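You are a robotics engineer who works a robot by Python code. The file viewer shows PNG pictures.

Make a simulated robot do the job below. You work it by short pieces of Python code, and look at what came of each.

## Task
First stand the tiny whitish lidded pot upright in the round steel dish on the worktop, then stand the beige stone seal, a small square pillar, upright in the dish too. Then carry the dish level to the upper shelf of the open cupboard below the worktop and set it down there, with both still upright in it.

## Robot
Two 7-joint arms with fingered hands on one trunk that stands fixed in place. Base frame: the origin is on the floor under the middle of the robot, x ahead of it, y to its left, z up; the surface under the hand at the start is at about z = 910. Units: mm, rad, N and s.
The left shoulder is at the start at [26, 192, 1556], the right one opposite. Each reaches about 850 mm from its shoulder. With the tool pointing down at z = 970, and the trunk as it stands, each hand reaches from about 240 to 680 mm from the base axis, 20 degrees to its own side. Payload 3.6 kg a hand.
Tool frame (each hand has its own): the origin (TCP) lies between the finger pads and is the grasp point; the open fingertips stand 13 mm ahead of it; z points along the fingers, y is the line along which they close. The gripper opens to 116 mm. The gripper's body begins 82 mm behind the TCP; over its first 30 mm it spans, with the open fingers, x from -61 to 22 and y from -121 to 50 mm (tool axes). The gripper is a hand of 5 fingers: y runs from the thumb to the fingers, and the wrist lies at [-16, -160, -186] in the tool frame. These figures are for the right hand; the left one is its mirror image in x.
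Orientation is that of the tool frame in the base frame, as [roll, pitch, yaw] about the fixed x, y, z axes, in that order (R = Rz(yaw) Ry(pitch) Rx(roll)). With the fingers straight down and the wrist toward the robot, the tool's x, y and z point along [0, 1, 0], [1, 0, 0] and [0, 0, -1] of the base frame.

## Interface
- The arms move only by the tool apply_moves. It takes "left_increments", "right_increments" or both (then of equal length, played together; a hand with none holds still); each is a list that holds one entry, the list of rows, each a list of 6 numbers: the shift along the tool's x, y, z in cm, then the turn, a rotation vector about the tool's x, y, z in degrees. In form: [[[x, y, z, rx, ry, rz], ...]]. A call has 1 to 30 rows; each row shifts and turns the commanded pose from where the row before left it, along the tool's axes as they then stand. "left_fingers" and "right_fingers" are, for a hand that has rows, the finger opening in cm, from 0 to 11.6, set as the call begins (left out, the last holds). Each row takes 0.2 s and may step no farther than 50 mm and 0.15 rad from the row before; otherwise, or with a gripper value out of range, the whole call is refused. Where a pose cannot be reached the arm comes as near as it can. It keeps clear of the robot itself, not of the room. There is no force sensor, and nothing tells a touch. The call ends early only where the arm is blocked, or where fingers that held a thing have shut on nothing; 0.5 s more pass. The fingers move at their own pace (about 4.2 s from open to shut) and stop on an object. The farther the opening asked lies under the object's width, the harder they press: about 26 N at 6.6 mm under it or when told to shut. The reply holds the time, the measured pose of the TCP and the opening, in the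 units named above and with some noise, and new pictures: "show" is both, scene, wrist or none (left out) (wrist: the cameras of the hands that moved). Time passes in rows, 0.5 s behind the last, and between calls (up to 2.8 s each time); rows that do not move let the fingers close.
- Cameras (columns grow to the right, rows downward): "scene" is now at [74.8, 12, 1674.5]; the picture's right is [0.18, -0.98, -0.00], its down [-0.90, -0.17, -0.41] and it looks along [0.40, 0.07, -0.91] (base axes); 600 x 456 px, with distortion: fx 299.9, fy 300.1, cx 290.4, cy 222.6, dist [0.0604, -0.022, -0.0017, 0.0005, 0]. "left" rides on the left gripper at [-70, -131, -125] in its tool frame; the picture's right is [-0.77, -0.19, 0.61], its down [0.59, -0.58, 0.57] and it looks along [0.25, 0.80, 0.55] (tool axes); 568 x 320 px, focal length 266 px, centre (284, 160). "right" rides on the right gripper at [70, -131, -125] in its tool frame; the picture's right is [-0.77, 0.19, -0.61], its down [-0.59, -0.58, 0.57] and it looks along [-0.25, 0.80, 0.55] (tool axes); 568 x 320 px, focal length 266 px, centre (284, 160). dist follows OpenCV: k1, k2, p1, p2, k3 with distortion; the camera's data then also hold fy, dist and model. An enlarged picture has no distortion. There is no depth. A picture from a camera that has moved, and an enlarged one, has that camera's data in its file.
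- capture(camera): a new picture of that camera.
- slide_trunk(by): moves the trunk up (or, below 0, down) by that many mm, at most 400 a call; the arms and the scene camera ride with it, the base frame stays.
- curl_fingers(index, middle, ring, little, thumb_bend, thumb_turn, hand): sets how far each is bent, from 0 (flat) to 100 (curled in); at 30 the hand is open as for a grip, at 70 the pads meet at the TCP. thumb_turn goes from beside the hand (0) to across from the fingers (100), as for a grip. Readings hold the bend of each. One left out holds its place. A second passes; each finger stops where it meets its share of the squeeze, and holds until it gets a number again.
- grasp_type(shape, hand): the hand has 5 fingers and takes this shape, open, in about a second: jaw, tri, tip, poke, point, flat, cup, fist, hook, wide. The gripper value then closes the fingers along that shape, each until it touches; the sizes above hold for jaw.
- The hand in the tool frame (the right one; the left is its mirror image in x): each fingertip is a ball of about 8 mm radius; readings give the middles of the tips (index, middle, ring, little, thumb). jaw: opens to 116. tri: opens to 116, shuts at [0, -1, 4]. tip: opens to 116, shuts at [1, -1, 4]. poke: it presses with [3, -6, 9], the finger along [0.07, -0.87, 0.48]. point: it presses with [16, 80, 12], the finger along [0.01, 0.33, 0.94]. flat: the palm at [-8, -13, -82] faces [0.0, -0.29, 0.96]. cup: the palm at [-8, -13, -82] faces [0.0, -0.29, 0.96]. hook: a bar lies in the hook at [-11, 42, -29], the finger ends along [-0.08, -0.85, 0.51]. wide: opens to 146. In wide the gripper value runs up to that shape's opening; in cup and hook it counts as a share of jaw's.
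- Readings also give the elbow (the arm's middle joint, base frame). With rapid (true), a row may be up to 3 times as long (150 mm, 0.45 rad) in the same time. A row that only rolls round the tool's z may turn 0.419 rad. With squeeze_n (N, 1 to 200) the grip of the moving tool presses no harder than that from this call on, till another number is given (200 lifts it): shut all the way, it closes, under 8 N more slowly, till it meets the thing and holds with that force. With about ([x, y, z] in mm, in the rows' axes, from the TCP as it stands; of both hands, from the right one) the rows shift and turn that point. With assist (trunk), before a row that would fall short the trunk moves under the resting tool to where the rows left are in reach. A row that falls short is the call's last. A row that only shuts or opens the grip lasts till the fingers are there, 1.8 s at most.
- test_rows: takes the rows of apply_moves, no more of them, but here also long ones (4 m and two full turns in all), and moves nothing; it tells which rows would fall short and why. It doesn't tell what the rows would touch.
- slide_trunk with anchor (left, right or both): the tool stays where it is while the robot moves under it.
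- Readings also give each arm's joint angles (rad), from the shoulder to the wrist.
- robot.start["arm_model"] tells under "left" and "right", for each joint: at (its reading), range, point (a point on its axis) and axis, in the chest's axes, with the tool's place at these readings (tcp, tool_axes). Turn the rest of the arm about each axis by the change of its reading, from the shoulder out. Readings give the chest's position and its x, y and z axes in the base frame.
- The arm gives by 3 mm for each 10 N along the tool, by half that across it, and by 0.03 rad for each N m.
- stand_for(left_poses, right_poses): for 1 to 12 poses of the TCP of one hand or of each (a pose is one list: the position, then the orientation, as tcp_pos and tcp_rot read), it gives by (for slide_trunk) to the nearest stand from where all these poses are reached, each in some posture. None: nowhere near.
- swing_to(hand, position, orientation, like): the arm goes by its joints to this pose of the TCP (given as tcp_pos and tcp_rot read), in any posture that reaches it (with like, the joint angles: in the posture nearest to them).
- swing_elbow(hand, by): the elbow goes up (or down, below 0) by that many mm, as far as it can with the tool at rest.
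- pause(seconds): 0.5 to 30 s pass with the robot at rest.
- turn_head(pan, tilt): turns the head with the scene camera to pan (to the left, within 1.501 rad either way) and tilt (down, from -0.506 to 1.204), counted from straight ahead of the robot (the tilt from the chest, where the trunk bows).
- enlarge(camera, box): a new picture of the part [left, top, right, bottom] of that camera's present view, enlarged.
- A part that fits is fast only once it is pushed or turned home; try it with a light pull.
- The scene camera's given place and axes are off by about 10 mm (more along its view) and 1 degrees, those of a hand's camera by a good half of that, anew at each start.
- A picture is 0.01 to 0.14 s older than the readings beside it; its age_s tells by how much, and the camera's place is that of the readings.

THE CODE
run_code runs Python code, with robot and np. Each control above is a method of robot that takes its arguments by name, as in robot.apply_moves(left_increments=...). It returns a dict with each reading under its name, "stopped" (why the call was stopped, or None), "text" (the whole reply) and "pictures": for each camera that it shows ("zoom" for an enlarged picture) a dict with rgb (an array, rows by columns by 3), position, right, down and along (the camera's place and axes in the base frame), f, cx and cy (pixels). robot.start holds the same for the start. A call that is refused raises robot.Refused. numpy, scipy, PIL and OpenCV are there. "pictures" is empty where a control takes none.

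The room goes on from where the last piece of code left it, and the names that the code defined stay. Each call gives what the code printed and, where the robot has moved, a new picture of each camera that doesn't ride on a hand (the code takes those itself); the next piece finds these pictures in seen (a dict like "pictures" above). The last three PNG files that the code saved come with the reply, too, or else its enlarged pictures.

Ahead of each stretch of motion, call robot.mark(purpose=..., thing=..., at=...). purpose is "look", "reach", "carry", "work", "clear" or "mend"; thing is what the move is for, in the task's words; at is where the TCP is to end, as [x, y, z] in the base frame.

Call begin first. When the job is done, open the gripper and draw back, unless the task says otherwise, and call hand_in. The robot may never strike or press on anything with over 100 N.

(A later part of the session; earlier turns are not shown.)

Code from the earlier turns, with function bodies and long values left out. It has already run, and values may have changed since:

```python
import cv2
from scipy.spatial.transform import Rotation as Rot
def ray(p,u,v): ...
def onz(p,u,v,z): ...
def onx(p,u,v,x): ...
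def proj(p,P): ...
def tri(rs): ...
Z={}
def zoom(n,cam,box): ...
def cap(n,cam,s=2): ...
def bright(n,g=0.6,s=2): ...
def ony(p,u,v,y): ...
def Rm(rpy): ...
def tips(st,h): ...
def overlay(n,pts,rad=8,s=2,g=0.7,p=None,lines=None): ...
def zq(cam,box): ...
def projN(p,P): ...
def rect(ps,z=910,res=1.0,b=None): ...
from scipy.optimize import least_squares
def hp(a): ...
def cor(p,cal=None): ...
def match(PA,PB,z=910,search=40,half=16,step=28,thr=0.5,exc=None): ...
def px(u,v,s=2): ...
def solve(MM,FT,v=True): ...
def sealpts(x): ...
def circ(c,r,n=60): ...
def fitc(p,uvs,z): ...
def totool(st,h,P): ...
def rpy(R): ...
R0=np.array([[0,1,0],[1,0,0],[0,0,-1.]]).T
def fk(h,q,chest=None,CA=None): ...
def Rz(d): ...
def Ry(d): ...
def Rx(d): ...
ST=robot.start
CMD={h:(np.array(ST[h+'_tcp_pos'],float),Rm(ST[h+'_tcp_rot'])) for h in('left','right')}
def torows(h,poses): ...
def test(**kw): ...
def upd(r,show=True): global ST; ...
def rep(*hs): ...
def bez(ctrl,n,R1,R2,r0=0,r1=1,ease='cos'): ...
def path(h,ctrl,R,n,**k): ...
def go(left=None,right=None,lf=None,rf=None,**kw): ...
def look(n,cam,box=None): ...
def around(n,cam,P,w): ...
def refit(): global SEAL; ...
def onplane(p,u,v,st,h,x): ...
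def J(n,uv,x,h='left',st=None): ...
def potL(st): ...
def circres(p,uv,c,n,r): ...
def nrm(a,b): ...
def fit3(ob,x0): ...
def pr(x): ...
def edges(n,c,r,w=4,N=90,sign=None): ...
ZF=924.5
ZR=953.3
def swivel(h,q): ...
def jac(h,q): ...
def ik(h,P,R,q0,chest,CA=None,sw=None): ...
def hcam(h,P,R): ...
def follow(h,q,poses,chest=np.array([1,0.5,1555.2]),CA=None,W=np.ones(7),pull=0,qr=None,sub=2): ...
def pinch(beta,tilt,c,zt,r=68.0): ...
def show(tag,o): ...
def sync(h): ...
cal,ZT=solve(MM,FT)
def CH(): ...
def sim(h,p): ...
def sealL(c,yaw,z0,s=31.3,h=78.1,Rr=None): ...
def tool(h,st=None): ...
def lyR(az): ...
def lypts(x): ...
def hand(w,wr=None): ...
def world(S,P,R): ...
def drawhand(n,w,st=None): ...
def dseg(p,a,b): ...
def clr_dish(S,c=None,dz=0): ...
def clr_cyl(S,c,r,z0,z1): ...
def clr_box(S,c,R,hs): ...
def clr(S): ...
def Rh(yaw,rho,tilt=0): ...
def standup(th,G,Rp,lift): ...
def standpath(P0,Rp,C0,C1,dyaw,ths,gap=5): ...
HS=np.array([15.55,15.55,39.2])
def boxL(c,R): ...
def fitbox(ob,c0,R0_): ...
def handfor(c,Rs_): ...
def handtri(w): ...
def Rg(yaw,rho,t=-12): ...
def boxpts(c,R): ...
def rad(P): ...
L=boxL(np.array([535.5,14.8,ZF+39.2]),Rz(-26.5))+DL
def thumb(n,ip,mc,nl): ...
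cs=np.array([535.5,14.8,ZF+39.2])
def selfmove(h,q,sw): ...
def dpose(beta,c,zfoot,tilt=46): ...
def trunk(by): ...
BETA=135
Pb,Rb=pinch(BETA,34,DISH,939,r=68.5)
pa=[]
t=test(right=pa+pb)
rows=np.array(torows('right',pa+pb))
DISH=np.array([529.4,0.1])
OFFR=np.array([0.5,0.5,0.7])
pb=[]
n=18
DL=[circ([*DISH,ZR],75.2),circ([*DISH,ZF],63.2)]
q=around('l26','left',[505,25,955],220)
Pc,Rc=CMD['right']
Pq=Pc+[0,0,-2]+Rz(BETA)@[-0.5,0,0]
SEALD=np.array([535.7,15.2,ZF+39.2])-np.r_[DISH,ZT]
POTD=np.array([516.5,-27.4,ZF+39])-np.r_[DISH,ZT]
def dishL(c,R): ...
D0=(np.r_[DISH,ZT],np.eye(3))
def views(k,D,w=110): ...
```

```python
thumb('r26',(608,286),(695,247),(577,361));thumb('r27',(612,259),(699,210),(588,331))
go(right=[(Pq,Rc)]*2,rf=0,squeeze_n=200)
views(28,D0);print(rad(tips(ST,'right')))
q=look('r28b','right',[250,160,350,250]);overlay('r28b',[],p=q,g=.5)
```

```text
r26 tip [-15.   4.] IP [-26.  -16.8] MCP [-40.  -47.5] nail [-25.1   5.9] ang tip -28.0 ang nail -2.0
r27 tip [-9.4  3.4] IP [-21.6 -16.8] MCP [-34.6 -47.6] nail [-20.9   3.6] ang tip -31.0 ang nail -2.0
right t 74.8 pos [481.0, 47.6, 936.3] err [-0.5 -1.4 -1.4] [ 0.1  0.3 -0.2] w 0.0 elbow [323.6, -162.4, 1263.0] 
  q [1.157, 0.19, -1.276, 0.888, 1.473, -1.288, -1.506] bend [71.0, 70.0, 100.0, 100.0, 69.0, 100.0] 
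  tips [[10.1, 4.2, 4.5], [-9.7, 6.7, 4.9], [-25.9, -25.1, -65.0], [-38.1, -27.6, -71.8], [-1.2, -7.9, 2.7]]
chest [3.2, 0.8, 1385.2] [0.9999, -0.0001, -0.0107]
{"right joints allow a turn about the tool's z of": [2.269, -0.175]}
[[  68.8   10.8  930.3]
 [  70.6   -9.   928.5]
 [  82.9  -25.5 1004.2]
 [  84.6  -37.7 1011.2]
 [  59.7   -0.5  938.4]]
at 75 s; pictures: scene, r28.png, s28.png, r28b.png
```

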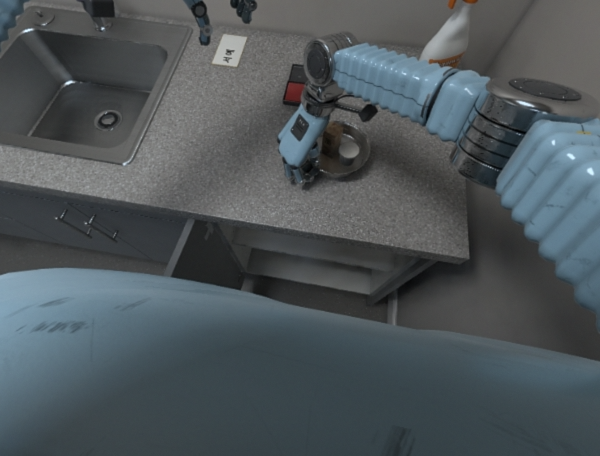

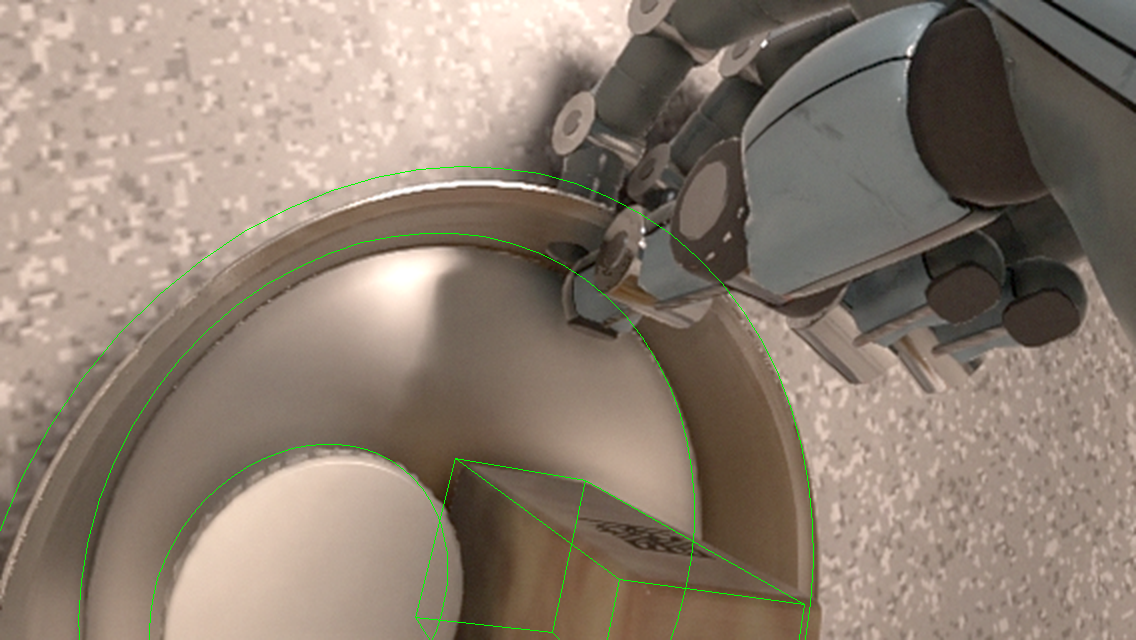

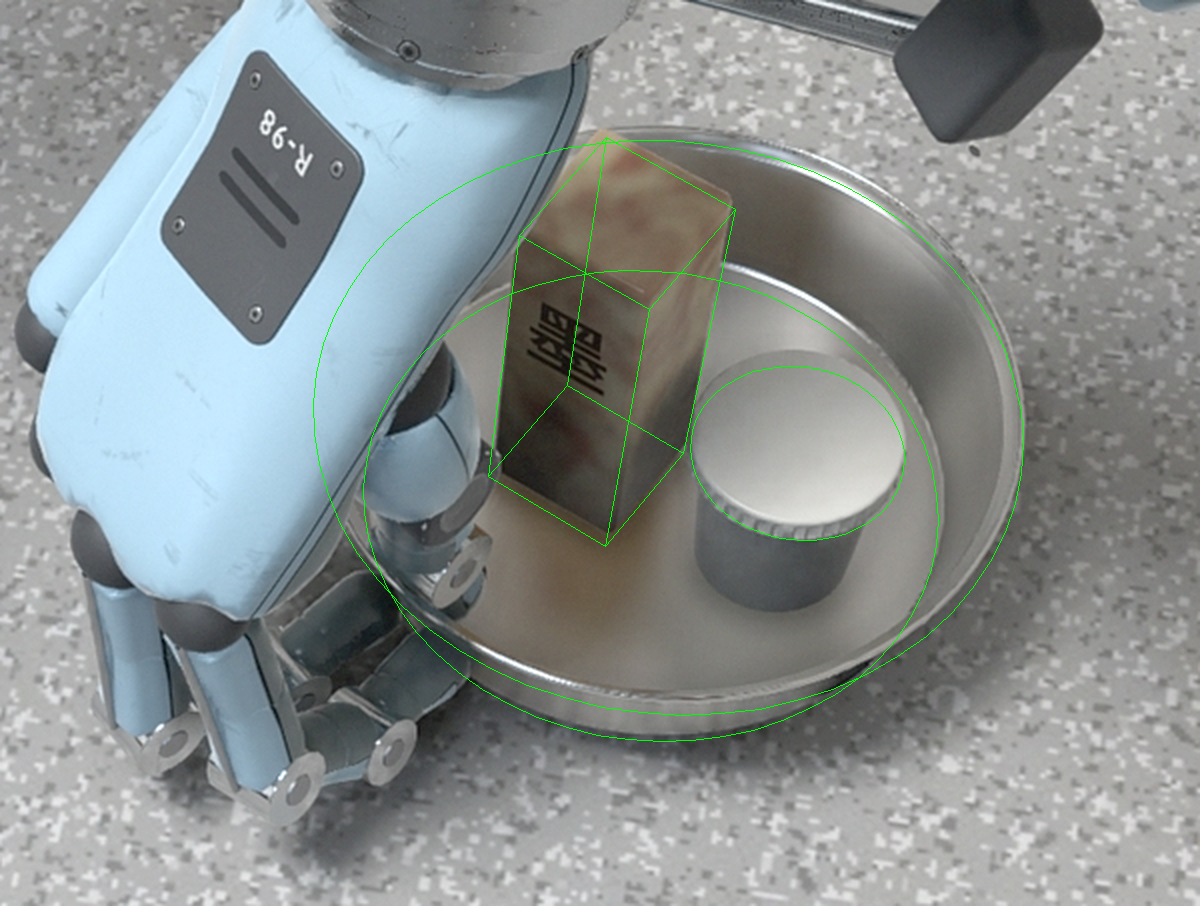

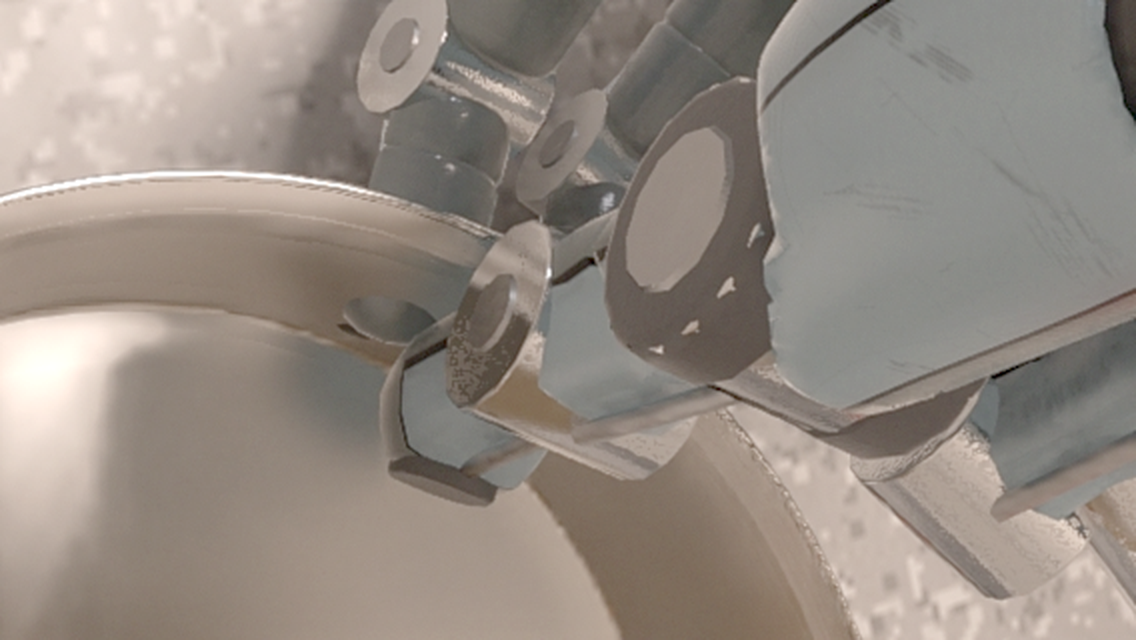

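```python
robot.mark(purpose='carry',thing='round steel dish',at=[440,-25,544])
Pc,Rc=CMD['right']
go(right=path('right',[Pc+[0,0,10]],Rz(BETA)@Ry(37)@R0,6))
views(29,(D0[0]+[1.5,-1.5,10],np.eye(3)));print(rad(tips(ST,'right')))
q=look('r29b','right',[250,160,350,250]);overlay('r29b',[],p=q,g=.5)
```

```text
right t 76.4 pos [480.8, 46.5, 946.1] err [-0.7 -2.5 -1.6] [ 0.2  0.  -0.2] w 0.0 elbow [326.6, -169.0, 1275.9] 
  q [1.178, 0.216, -1.311, 0.977, 1.438, -1.285, -1.414] bend [71.0, 70.0, 100.0, 100.0, 69.0, 100.0] 
  tips [[10.1, 4.2, 4.5], [-9.1, 8.6, 4.4], [-25.9, -25.1, -65.0], [-38.1, -27.6, -71.8], [-1.2, -7.9, 2.7]]
chest [4.2, -0.3, 1386.8] [0.9999, 0.0, -0.0112]
{"right joints allow a turn about the tool's z of": [2.269, -0.175]}
[[  67.9   11.6  940. ]
 [  71.4   -7.6  937.4]
 [  86.   -24.3 1013.2]
 [  88.1  -36.5 1020.2]
 [  59.2    0.4  948.7]]
at 76 s; pictures: scene, r29.png, s29.png, r29b.png
```

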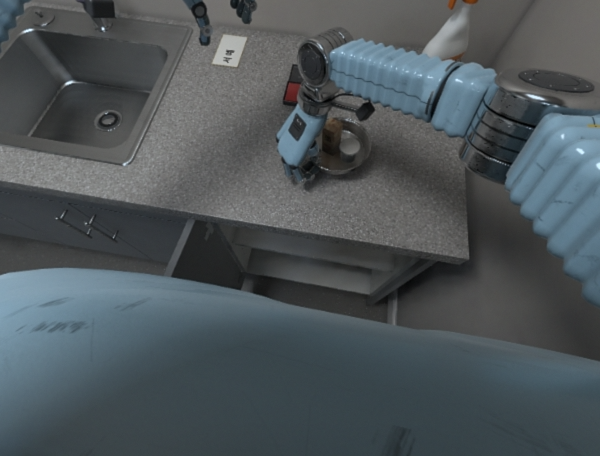

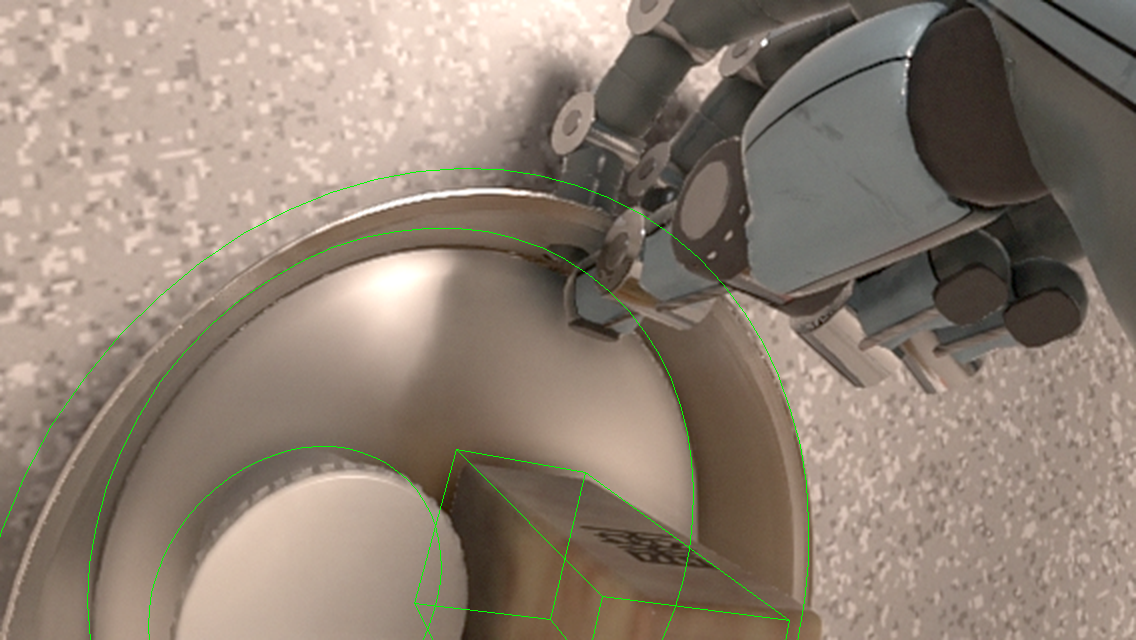

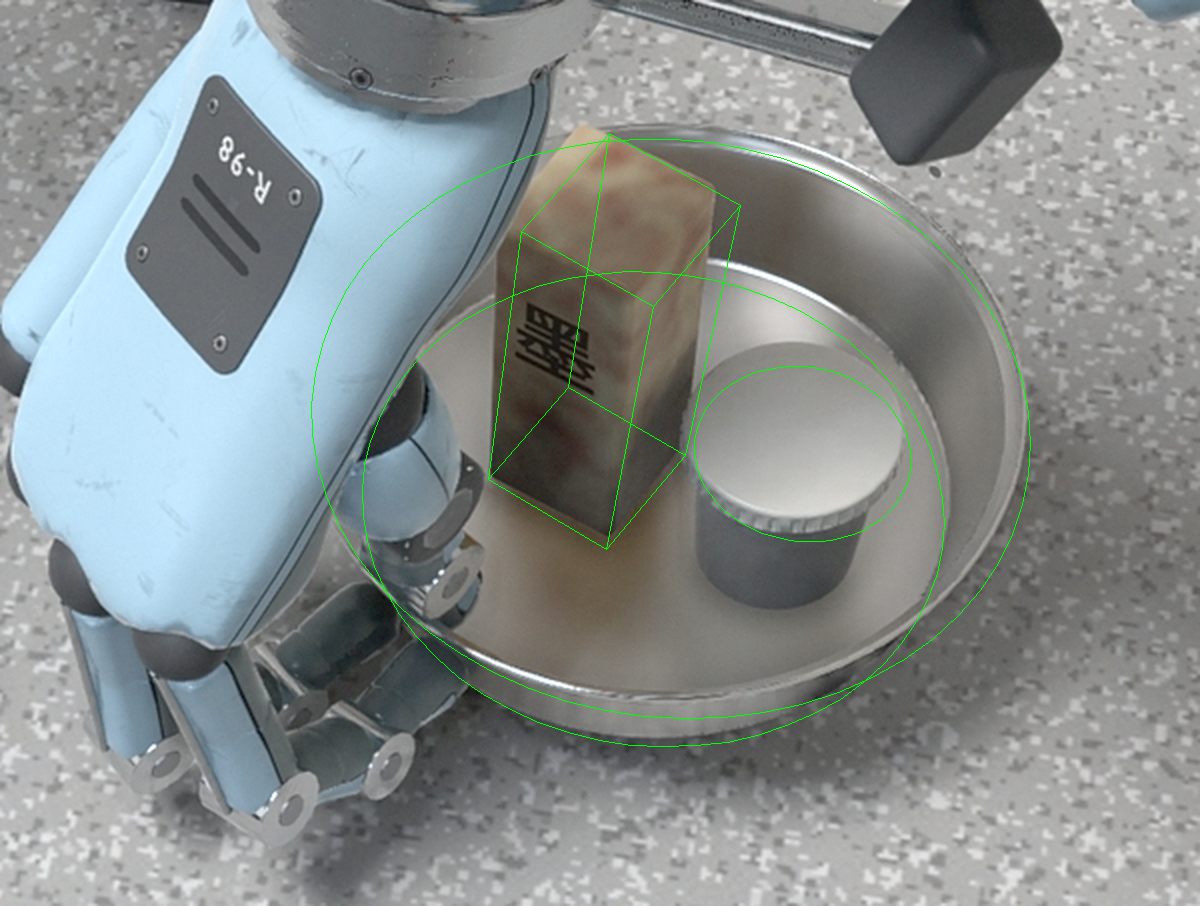

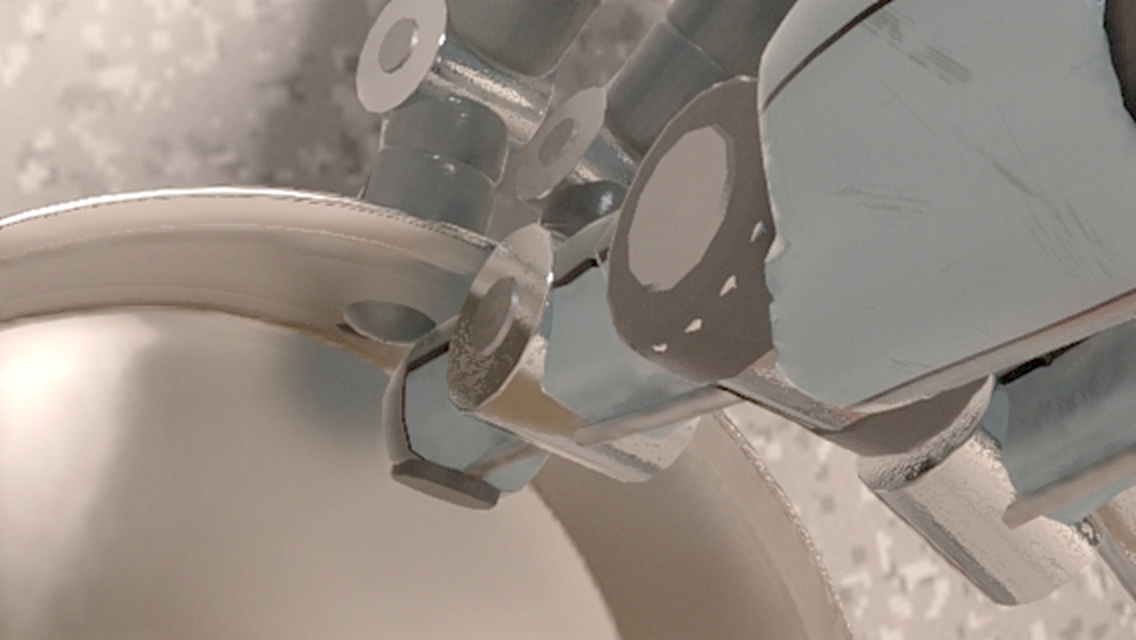

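```python
from scipy.ndimage import map_coordinates
RSE=Rz(-26.5)
def dmodel():
    P=[];T=[];K=[]
    for k,(c,r,n) in enumerate((([0,0,ZR-ZT],75.2,90),([0,0,ZF-ZT],63.2,70),(POTD,22.1,40),(POTD-[0,0,39],17,30))):
        t=np.linspace(0,2*np.pi,n,endpoint=False)
        P+=list(np.array(c)+np.c_[r*np.cos(t),r*np.sin(t),0*t]);T+=list(np.c_[-np.sin(t),np.cos(t),0*t]);K+=[k]*n
    h=HS-0.45
    for a in range(3):
        for s1 in(-1,1):
            for s2 in(-1,1):
                for u in np.linspace(-.8,.8,16 if a==2 else 7):
                    v=np.zeros(3);v[a]=u;v[(a+1)%3]=s1;v[(a+2)%3]=s2
                    P.append(SEALD+RSE@(v*h));T.append(RSE[:,a]);K.append(4)
    return np.array(P),np.array(T),np.array(K)
MP,MT,MK=dmodel()
def visible(p,D,st):
    o=D[1].T@(p['position']-D[0]);d=o-MP;d/=np.linalg.norm(d,axis=1)[:,None];ok=np.ones(len(MP),bool)
    for t in np.arange(2.5,150,1.5):
        Q=MP+d*t;r=np.hypot(Q[:,0],Q[:,1]);rp=np.hypot(*(Q[:,:2]-POTD[:2]).T);zf=ZF-ZT
        ok&=~(np.abs((Q-SEALD)@RSE)<HS-0.5).all(1)
        ok&=~((Q[:,2]>zf)&(Q[:,2]<POTD[2])&(rp<np.interp(Q[:,2],[zf,zf+33,zf+34],[16.8,19.5,22.3])))
        ok&=~((Q[:,2]<ZR-ZT)&(MK>0)&(r>np.interp(Q[:,2],[zf,ZR-ZT],[63.3,71.5]))&(r<78))
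    for s in world(handtri(0),*tool('right',st)):
        if np.linalg.norm(s[:3]-p['position'])<s[3]+45:continue
        v=D[1].T@(s[:3]-D[0])-MP;t=(v*d).sum(1)
        ok&=~((t>0)&(np.linalg.norm(v-d*t[:,None],axis=1)<s[3]+4))
    return ok
def track(names,D,ws=(5,3.5,2.5,1.5,1.2,1.0),v=True):
    ps=[cor(Z[n]) for n in names];gs=[cv2.GaussianBlur(np.sqrt(p['rgb'].astype(np.float32)),(0,0),1.0) for p in ps]
    for w in ws:
        ob=[]
        for p,g in zip(ps,gs):
            ok=visible(p,D,p['st']);W=D[0]+MP@D[1].T;uv,dep=projN(p,W);t2=projN(p,W+MT@D[1].T)[0]-uv;t2/=np.linalg.norm(t2,axis=1)[:,None];n2=t2[:,::-1]*[1,-1]
            H,Wd=g.shape[:2];ok&=(uv[:,0]>3)&(uv[:,0]<Wd-4)&(uv[:,1]>3)&(uv[:,1]<H-4)
            I=np.where(ok)[0];sc=p['f']/dep[I];s=np.linspace(-w,w,41)
            def samp(d):
                r=0
                for e in(-2,0,2):
                    X=uv[I,None]+(s[None]*sc[:,None]+d)[...,None]*n2[I,None]+e*t2[I,None]
                    r=r+np.stack([map_coordinates(g[...,c],[X[...,1],X[...,0]],order=1,mode='nearest') for c in range(3)],-1)
                return r/3
            gr=np.linalg.norm(samp(1)-samp(-1),axis=-1);gw=np.minimum(gr,2.5)*np.exp(-.5*(s/w)**2)+.05*gr;j=gw.argmax(1);m=gr[np.arange(len(I)),j]>0.35
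            ob.append((p,I[m],(uv[I]+(s[j]*sc)[:,None]*n2[I])[m],n2[I][m],sc[m]))
        def f(x):
            R=Rot.from_rotvec(x[3:6]).as_matrix()@D[1];r=[]
            for k,(p,I,u,n2,sc) in enumerate(ob):r+=list(((projN(p,D[0]+x[:3]+k*x[6:9]+MP[I]@R.T)[0]-u)*n2).sum(1)/sc)
            return np.r_[r,x[6:9]*3]
        s_=least_squares(f,np.zeros(9),loss='cauchy',f_scale=max(.35,w/4),x_scale=[1]*3+[.02]*3+[1]*3)
        D=(D[0]+s_.x[:3]+s_.x[6:9]/2,Rot.from_rotvec(s_.x[3:6]).as_matrix()@D[1])
    if v:dinfo(D,ps[0]['st']);print('  n',len(s_.fun),'med res',np.median(np.abs(s_.fun)).round(2))
    return D
def dinfo(D,st):
    P,R=tool('right',st);b=np.degrees(np.arctan2(R[1,1],R[0,1]));n=Rz(b).T@D[1][:,2]
    print('dish',D[0],'lean(out,lat)',np.degrees(n[:2]),'yaw',Rot.from_matrix(D[1]).as_euler('xyz',degrees=True)[2].round(1),'| in tool',R.T@(D[0]+D[1][:,2]*25-P),'up',np.round(R.T@D[1][:,2],3).tolist())
Da=track(['s26','r26'],D0);Db=track(['s27','r27'],Da);Dc=track(['s28','r28'],Db)
c,Rs=fitbox([('s29',(1,1,1),(580,121)),('s29',(1,-1,1),(717,186)),('s29',(-1,-1,1),(628,288)),('s29',(-1,-1,-1),(608,536)),('s29',(-1,1,-1),(492,475)),('r29',(-1,-1,-1),(467,456)),('r29',(-1,1,1),(822,612))],cs+[0,0,8],RSE)
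Dd=(c-Rs@RSE.T@SEALD,Rs@RSE.T);dinfo(Dd,ST);Dd=track(['s29','r29'],Dd)
for n in('s29','r29'):overlay(n,[],p=cor(Z[n]),lines=dishL(*Dd))
```

```text
dish [530.1   1.1 911.4] lean(out,lat) [ 0.4 -0.1] yaw -1.5 | in tool [ -1.4 -55.6  40.4] up [0.002, -0.553, -0.833]
  n 304 med res 0.16
dish [532.5  -0.7 910.9] lean(out,lat) [0.3 0. ] yaw -1.6 | in tool [ -2.6 -57.9  41.4] up [0.004, -0.554, -0.832]
  n 297 med res 0.15
dish [533.5  -0.1 912.4] lean(out,lat) [ 1.6 -0.3] yaw -0.4 | in tool [ -3.7 -58.9  38. ] up [-0.002, -0.532, -0.847]
  n 286 med res 0.19
res [ 0.5 -0.3 -0.4 -0.3 -0.1  0.2 -0.1  0.3 -0.9 -0.4 -1.2  0.   0.2 -0. ]
dish [531.7  -1.9 926.1] lean(out,lat) [ 2.8 -2.5] yaw 0.4 | in tool [ -3.1 -58.1  37.5] up [-0.046, -0.56, -0.827]
dish [535.3  -1.5 923.3] lean(out,lat) [ 3. -2.] yaw 0.7 | in tool [ -5.7 -58.2  41. ] up [-0.037, -0.557, -0.83]
  n 288 med res 0.13
at 76 s; pictures: s29.png, r29.png
```

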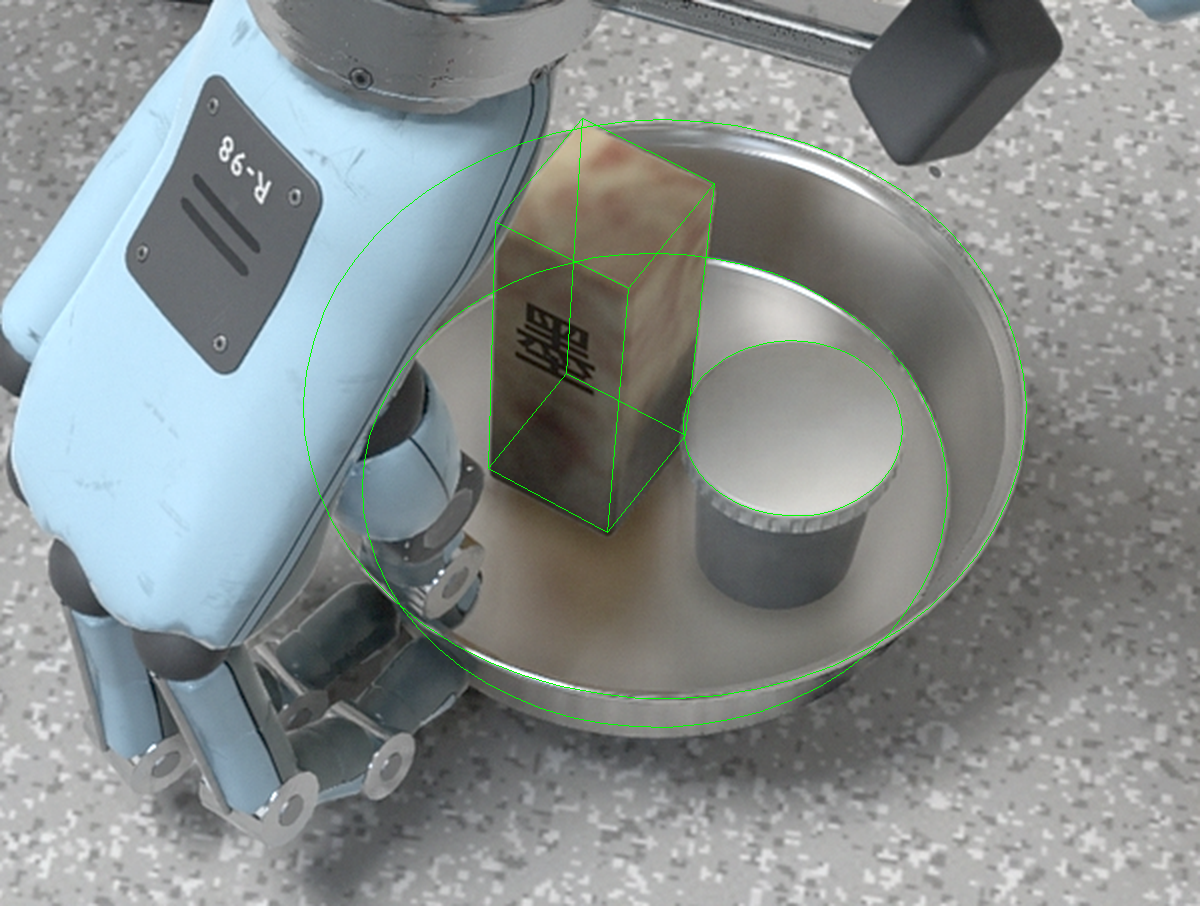

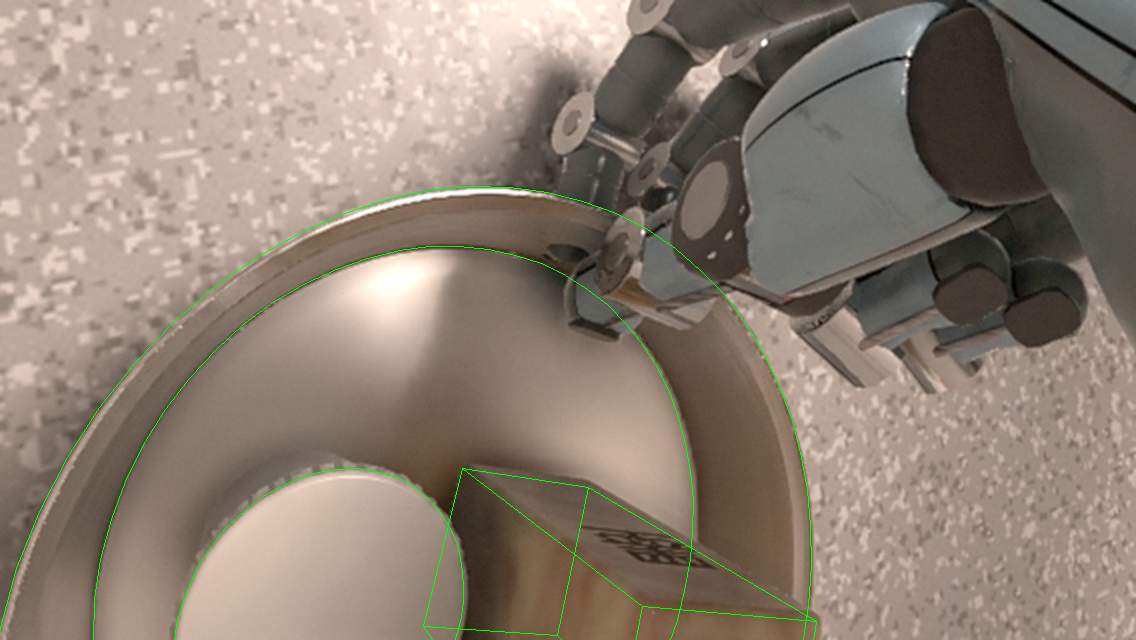

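```python
def setDH(D):
    global DH,OFF
    P,R=tool('right');DH=(R.T@(D[0]-P),R.T@D[1]);OFF=CMD['right'][0]-P
def hfor(c,Rd):R=Rd@DH[1].T;return np.array(c)-R@DH[0]+OFF,R
def dnow():
    P,R=CMD['right'];return P-OFF+R@DH[0],R@DH[1]
def dpath(ctrl,yaw,n,**k):
    c,Rd=dnow();return [hfor(a,b) for a,b in bez([c]+list(ctrl),n,Rd,Rz(yaw),**k)]
def check(k,w=120,sc=True):
    P,R=tool('right');D=(P+R@DH[0],R@DH[1])
    look('r%d'%k,'right',[150,130,400,320]);names=['r%d'%k]
    if sc:around('s%d'%k,'scene',D[0]+[-5,12,40],w);names=['s%d'%k]+names
    D=track(names,D)
    for n in names:overlay(n,[],p=cor(Z[n]),lines=dishL(*D))
    return D
setDH(Dd)
p=dpath([[415,-25,923]],-8,12)
show('',sim('right',p));t=test(right=p);print(t['text']);assert 'every row' in t['text']
go(right=p);De=check(30)
q=look('r30b','right',[250,160,350,250]);overlay('r30b',[],p=q,g=.5)
```

```text
elbow ymin -260.0 end [ 312.2 -259.5 1254.9] wrist [ 392.    12.3 1195.4] q [1.04, 0.47, -1.36, 1.64, 1.27, -1.22, -0.87] q4 0.98 1.64 maxstep 0.09
every row is in reach
right fingertips at the last pose, as now bent (base frame): [[361.0, 25.0, 944.0], [375.0, 40.0, 943.0], [379.0, 57.0, 1019.0], [387.0, 65.0, 1026.0], [375.0, 24.0, 952.0]]
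right t 79.1 pos [370.1, 31.5, 951.2] err [ 1.  -0.2  0.2] [-0.   0.2 -0.1] w 0.8 elbow [315.6, -257.7, 1251.7] 
  q [1.047, 0.478, -1.363, 1.646, 1.276, -1.21, -0.871] bend [71.0, 70.0, 100.0, 100.0, 69.0, 100.0] 
  tips [[8.2, 4.6, 3.4], [-10.1, 6.8, 3.8], [-25.9, -25.1, -65.0], [-38.1, -27.6, -71.8], [0.0, -8.2, 2.8]]
chest [4.2, -0.3, 1386.5] [0.9999, 0.0, -0.0113]
{"right joints allow a turn about the tool's z of": [2.443, -1.047]}
dish [410.7 -25.  922. ] lean(out,lat) [-0.9  2.2] yaw -10.7 | in tool [  1.5 -55.8  42.3] up [0.004, -0.568, -0.823]
  n 272 med res 0.23
at 79 s; pictures: scene, s30.png, r30.png, r30b.png
```

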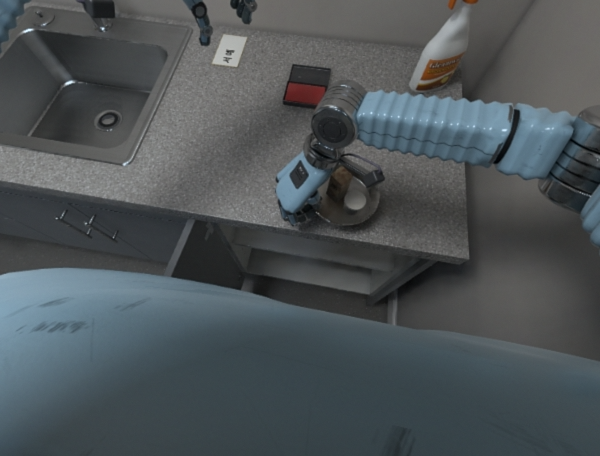

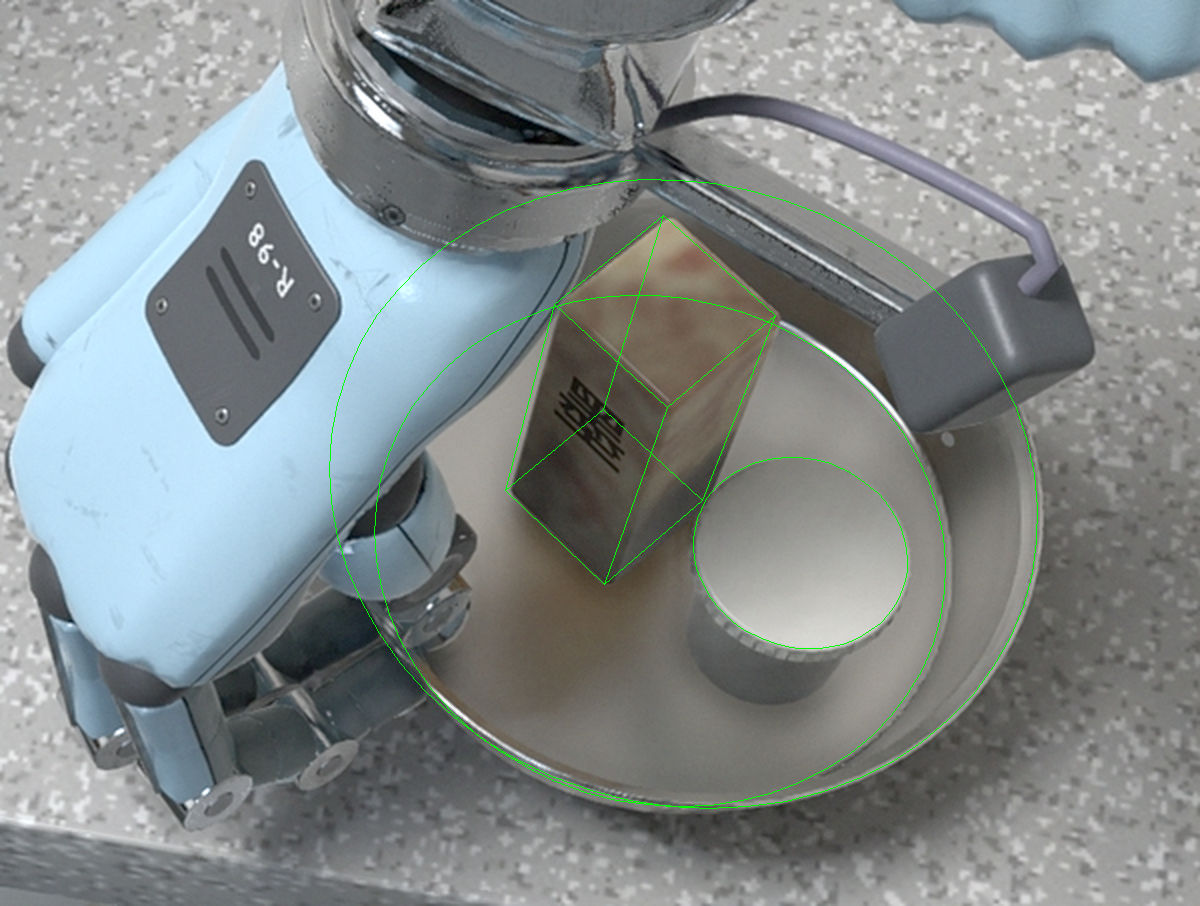

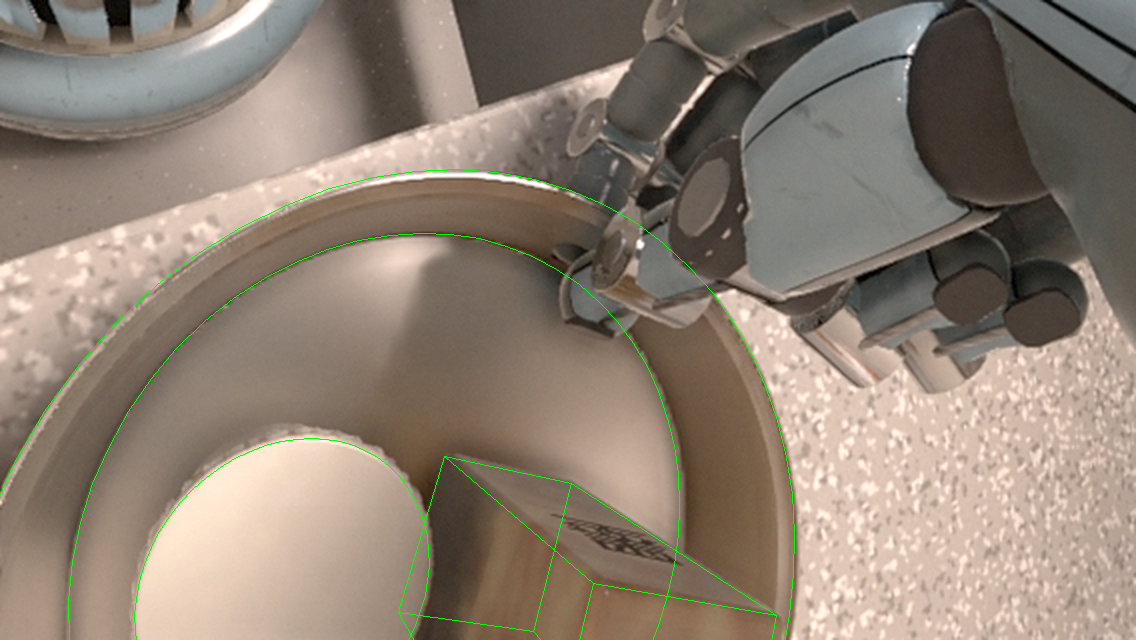

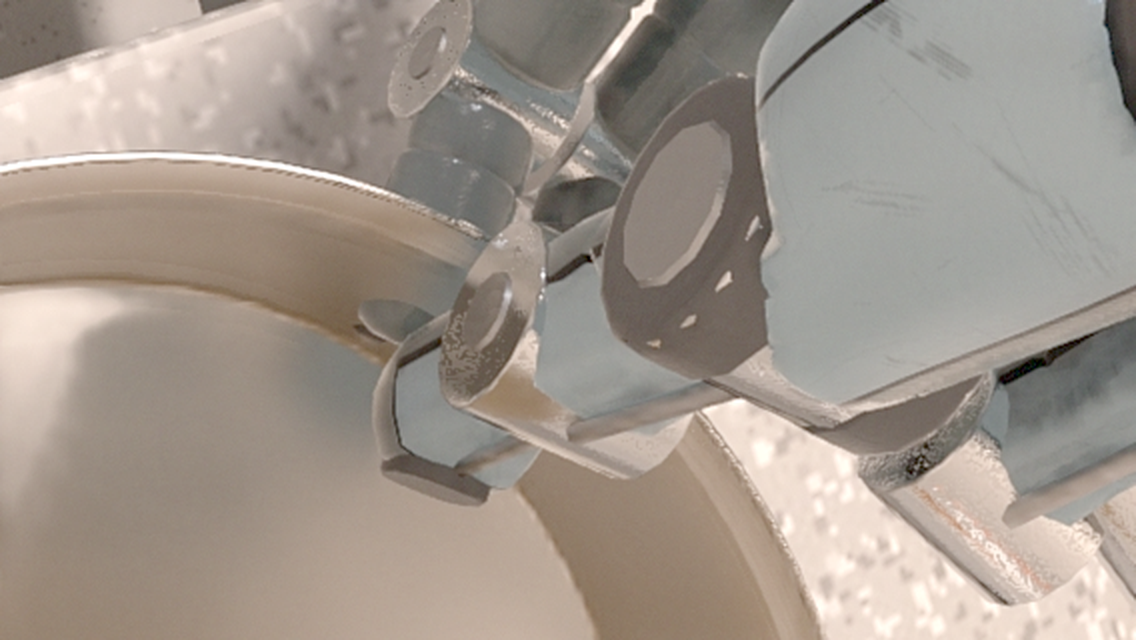

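```python
q=look('r31','right');overlay('r31',[],p=q)
setDH(De)
def armclr(o):
    r=[]
    for q_,pts in o:
        S=np.array([[*(pts[3]*(1-t)+pts[5]*t),58-10*t] for t in np.linspace(0,1,9)]+[[*(pts[1]*(1-t)+pts[3]*t),60] for t in np.linspace(0,1,6)])
        r.append([clr_box(S,np.array([640,300,892]),np.eye(3),np.array([313,600,20])),clr_box(S,np.array([670,20,862]),np.eye(3),np.array([280,300,10])),(S[:,1]-S[:,3]).min()+401])
    return np.array(r).min(0)
def envclr(p):
    r=[]
    for a,b in p:
        c=a-OFF+b@DH[0];Rd=b@DH[1]
        S=np.vstack([world(handtri(0),a-OFF,b),np.c_[c+MP@Rd.T,np.zeros(len(MP))],np.c_[c+circ([0,0,0],50)@Rd.T,np.zeros(60)]])
        r.append([clr_box(S,np.array([640,300,892]),np.eye(3),np.array([313,600,20])),clr_box(S,np.array([660,20,511]),np.eye(3),np.array([260,281,9])),(S[:,0]-S[:,3]).min()])
    return np.array(r)
c,Rd=dnow()
p=dpath([[330,-35,950],[215,-45,960],[215,-45,960],[228,-45,960],[228,-45,900],[228,-50,640]],-25,30,r1=.5)
o=sim('right',p);show('',o);print(armclr(o));print(envclr(p).T);print(test(right=p)['text'])
X=np.array([CMD['right'][0]]+[a for a,b in p]);print('v',np.linalg.norm(np.diff(X,axis=0),axis=1).max()/.2,'a',np.linalg.norm(np.diff(X,2,axis=0),axis=1).max()/.04)
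print(swivel('right',o[-1][0]))
```

```text
elbow ymin -282.0 end [ 188.  -203.3 1116.4] wrist [228.   -2.1 912.2] q [0.55, 0.17, -1.72, 1.05, 0.83, -0.67, -0.62] q4 1.05 2.19 maxstep 0.09
[ 51.  118.9  59.1]
[[  8.4   9.8  11.9  14.6  17.9  21.5  25.3  29.4  33.4  37.3  41.2  51.7
   52.1  39.8  29.8  25.1  24.6  32.   50.9  67.7  66.4  63.   59.9  56.9
   55.5  52.3  50.8  50.2  50.1  50.1]
 [400.6 402.  404.2 407.1 410.6 414.5 418.6 423.  427.9 433.6 440.  445.2
  434.9 411.2 386.6 362.2 338.2 315.  292.9 272.1 252.9 235.6 220.2 206.9
  195.7 186.7 179.8 174.9 172.1 171.1]
 [308.4 305.5 300.7 293.8 282.7 269.4 254.  236.7 217.5 196.8 174.6 151.1
  134.3 132.6 133.  133.5 133.9 134.2 134.4 134.6 134.6 134.7 134.7 134.7
  134.7 134.7 134.7 134.7 134.7 134.7]]
every row is in reach
right fingertips at the last pose, as now bent (base frame): [[194.0, 13.0, 660.0], [211.0, 22.0, 659.0], [221.0, 39.0, 734.0], [231.0, 46.0, 741.0], [206.0, 7.0, 669.0]]
v 128.8259283906432 a 451.98318003811886
(np.float64(69.04812462013548), np.float64(124.59963745528779), np.float64(548.700840551897))
at 79 s; pictures: scene, r31.png
```

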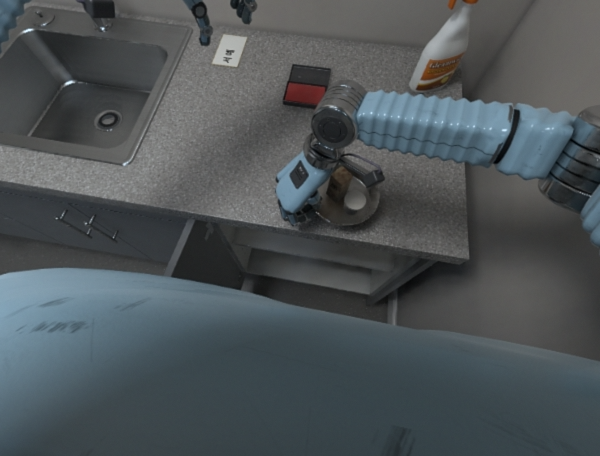

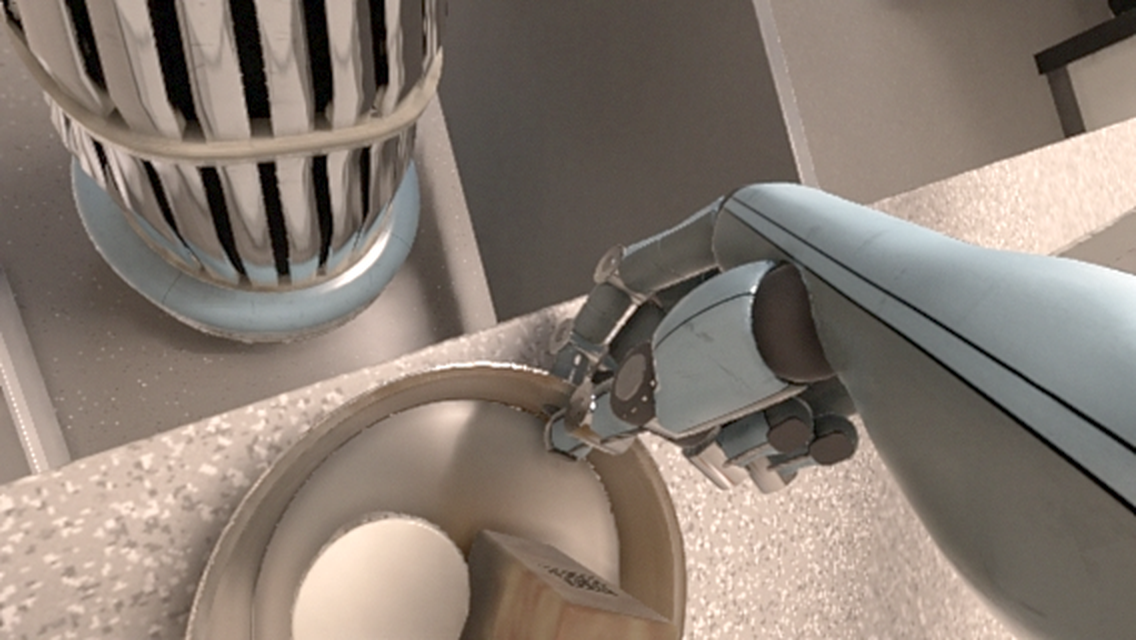

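```python
q=cor(Z['r31'])
for z in (0,60):print(z,fitc(q,[px(*a) for a in [(72,185),(85,235),(115,282),(180,325),(260,342),(350,313),(400,262),(419,205)]],z))
ring=[px(*a) for a in [(12,35),(45,88),(95,128),(150,150),(220,158),(310,150),(390,125),(430,92),(440,55)]]
for z in (500,600,700,800):print('ring',z,fitc(q,ring,z))
col=[px(*a) for a in [(110,200),(160,250),(220,283),(280,290),(340,268),(390,215)]]
for z in (60,100,150):print('col',z,fitc(q,col,z))
print(q['position'])
c,Rd=dnow()
for z in (900,800,700,640):
    pp_=[hfor([228,-45,z],Rz(-25))]+[hfor([x,-45,z],Rz(-25)) for x in range(210,60,-20)]
    print(z,test(right=pp_)['text'][:130])
```

```text
0 (array([-55.4,   6.1, 282.1]), np.float64(6.974995129641286))
60 (array([-34.9,   2.9, 267.1]), np.float64(6.604358855105431))
ring 500 (array([-139.1,   25.6,  228. ]), np.float64(11.377426046004473))
ring 600 (array([-64.5,  12.8, 191.8]), np.float64(9.568965713086328))
ring 700 (array([ 10.1,   0. , 155.5]), np.float64(7.760505195987037))
ring 800 (array([ 84.8, -12.8, 119.3]), np.float64(5.952045523990108))
col 60 (array([-88.7,  16.7, 231.8]), np.float64(5.1436912713216145))
col 100 (array([-73. ,  14. , 223.1]), np.float64(4.9512459290539255))
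col 150 (array([-53.4,  10.6, 212.3]), np.float64(4.710689002327513))
[ 330.4  -54.9 1129.1]
900 right hand would fall short: row 5, 6, 7, 8, 9 (row 5: the arm would meet the robot's body; short by 19.0 mm and 0.0 rad; no clear
800 right hand would fall short: row 6, 7, 8, 9 (row 6: the arm would meet the robot's body; short by 20.0 mm and 0.0 rad; no clear po
700 right hand would fall short: row 5, 6, 7, 8, 9 (row 5: the arm would meet the robot's body; short by 16.0 mm and 0.0 rad; no clear
640 right hand would fall short: row 3, 4, 5, 6, 7, 8, 9 (row 3: the arm would meet the robot's body; short by 4.0 mm and 0.0 rad; no
at 79 s; pictures: scene
```

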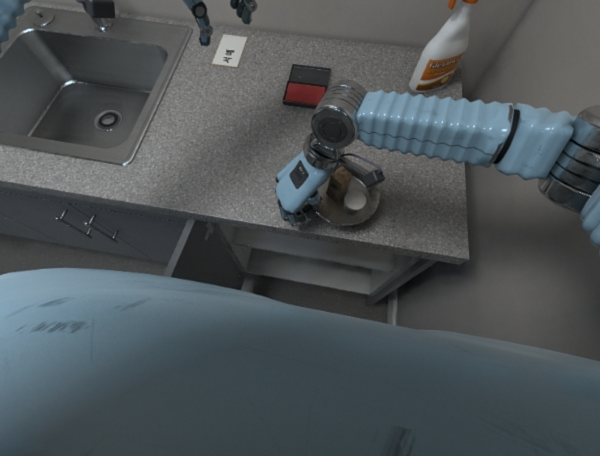

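```python
from scipy.interpolate import CubicSpline,PchipInterpolator
from scipy.ndimage import gaussian_filter1d
def spath(wp,yaws,n,sm=14):
    c,Rd=dnow();e=Rot.from_matrix(Rd).as_euler('xyz',degrees=True)
    W=np.c_[np.array([c]+wp,float),[e[2]]+yaws];s=np.r_[0,np.cumsum(np.linalg.norm(np.diff(W[:,:3],axis=0),axis=1))]
    g=np.linspace(0,s[-1],int(s[-1]));X=np.stack([np.interp(g,s,W[:,j]) for j in range(4)],1)
    X=gaussian_filter1d(np.pad(X,((len(X)-1,len(X)-1),(0,0)),'reflect',reflect_type='odd'),sm,axis=0)[len(X)-1:2*len(X)-1]
    u=(1-np.cos(np.pi*np.arange(1,n+1)/n))/2;out=[]
    for i,a in enumerate(u):
        x=[np.interp(a*s[-1],g,X[:,j]) for j in range(4)];k=(1+np.cos(np.pi*min(1,(i+1)/min(n,6))))/2
        out.append(hfor(x[:3],Rot.from_euler('xyz',[e[0]*k,e[1]*k,x[3]],degrees=True).as_matrix()))
    X=np.array([CMD['right'][0]]*2+[a for a,b in out]+[out[-1][0]]);print('v',(np.linalg.norm(np.diff(X,axis=0),axis=1).max()/.2).round(),'a',(np.linalg.norm(np.diff(X,2,axis=0),axis=1).max()/.04).round())
    return out
p=spath([[330,-35,935],[265,-42,930],[232,-45,900],[230,-45,810],[256,-48,730],[262,-50,640]],[-16,-22,-24,-24,-18,-14],30)
o=sim('right',p);show('',o);print(armclr(o));print(envclr(p).T[[0,2]]);t=test(right=p);print(t['text'])
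assert 'every row' in t['text'] and armclr(o).min()>15 and envclr(p)[4:,0].min()>11
robot.mark(purpose='carry',thing='round steel dish',at=[450,0,546])
go(right=p);Df=check(32,sc=True)
```

```text
v 119.0 a 211.0
 elbow ymin -282.0 end [ 200.4 -193.5 1123.5] wrist [252.9  -2.8 912.2] q [0.6, 0.14, -1.74, 0.97, 1.0, -0.67, -0.93] q4 0.97 2.09 maxstep 0.09
[26.1 94.9 59.3]
[[  8.3   9.3  10.8  12.7  14.8  16.9  19.2  21.3  21.7  20.5  18.1  21.4
   23.3  25.2  20.6  21.1  25.   40.   54.8  54.   46.6  42.3  37.4  34.3
   32.1  28.3  26.3  25.5  25.2  25.2]
 [308.4 305.7 301.  294.2 285.4 274.4 260.8 244.  225.4 205.4 184.5 164.9
  148.5 139.5 137.9 137.4 137.8 142.  148.7 155.3 160.7 163.7 165.2 166.3
  167.3 168.1 168.7 169.2 169.3 169.3]]
every row is in reach
right fingertips at the last pose, as now bent (base frame): [[217.0, 6.0, 661.0], [231.0, 17.0, 660.0], [238.0, 36.0, 735.0], [247.0, 45.0, 741.0], [229.0, 1.0, 669.0]]
right t 85.4 pos [222.7, 7.9, 666.4] err [-1.7 -1.9 -1.6] [-0.   0.2 -0. ] w 0.2 elbow [198.0, -197.8, 1122.1] 
  q [0.59, 0.15, -1.717, 0.972, 0.993, -0.679, -0.948] bend [71.0, 70.0, 100.0, 100.0, 70.0, 100.0] 
  tips [[9.4, 4.0, 5.1], [-9.4, 8.1, 4.4], [-25.9, -25.1, -65.0], [-38.1, -27.6, -71.8], [0.0, -8.2, 2.8]]
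chest [4.0, -0.2, 1386.4] [0.9999, 0.0, -0.0111]
{"right joints allow a turn about the tool's z of": [0.524, -0.349]}
dish [265.2 -48.4 641.5] lean(out,lat) [ 3.5 -2.5] yaw -7.5 | in tool [ -6.4 -56.7  38.9] up [-0.036, -0.515, -0.857]
  n 184 med res 0.27
at 85 s; pictures: scene, s32.png, r32.png
```

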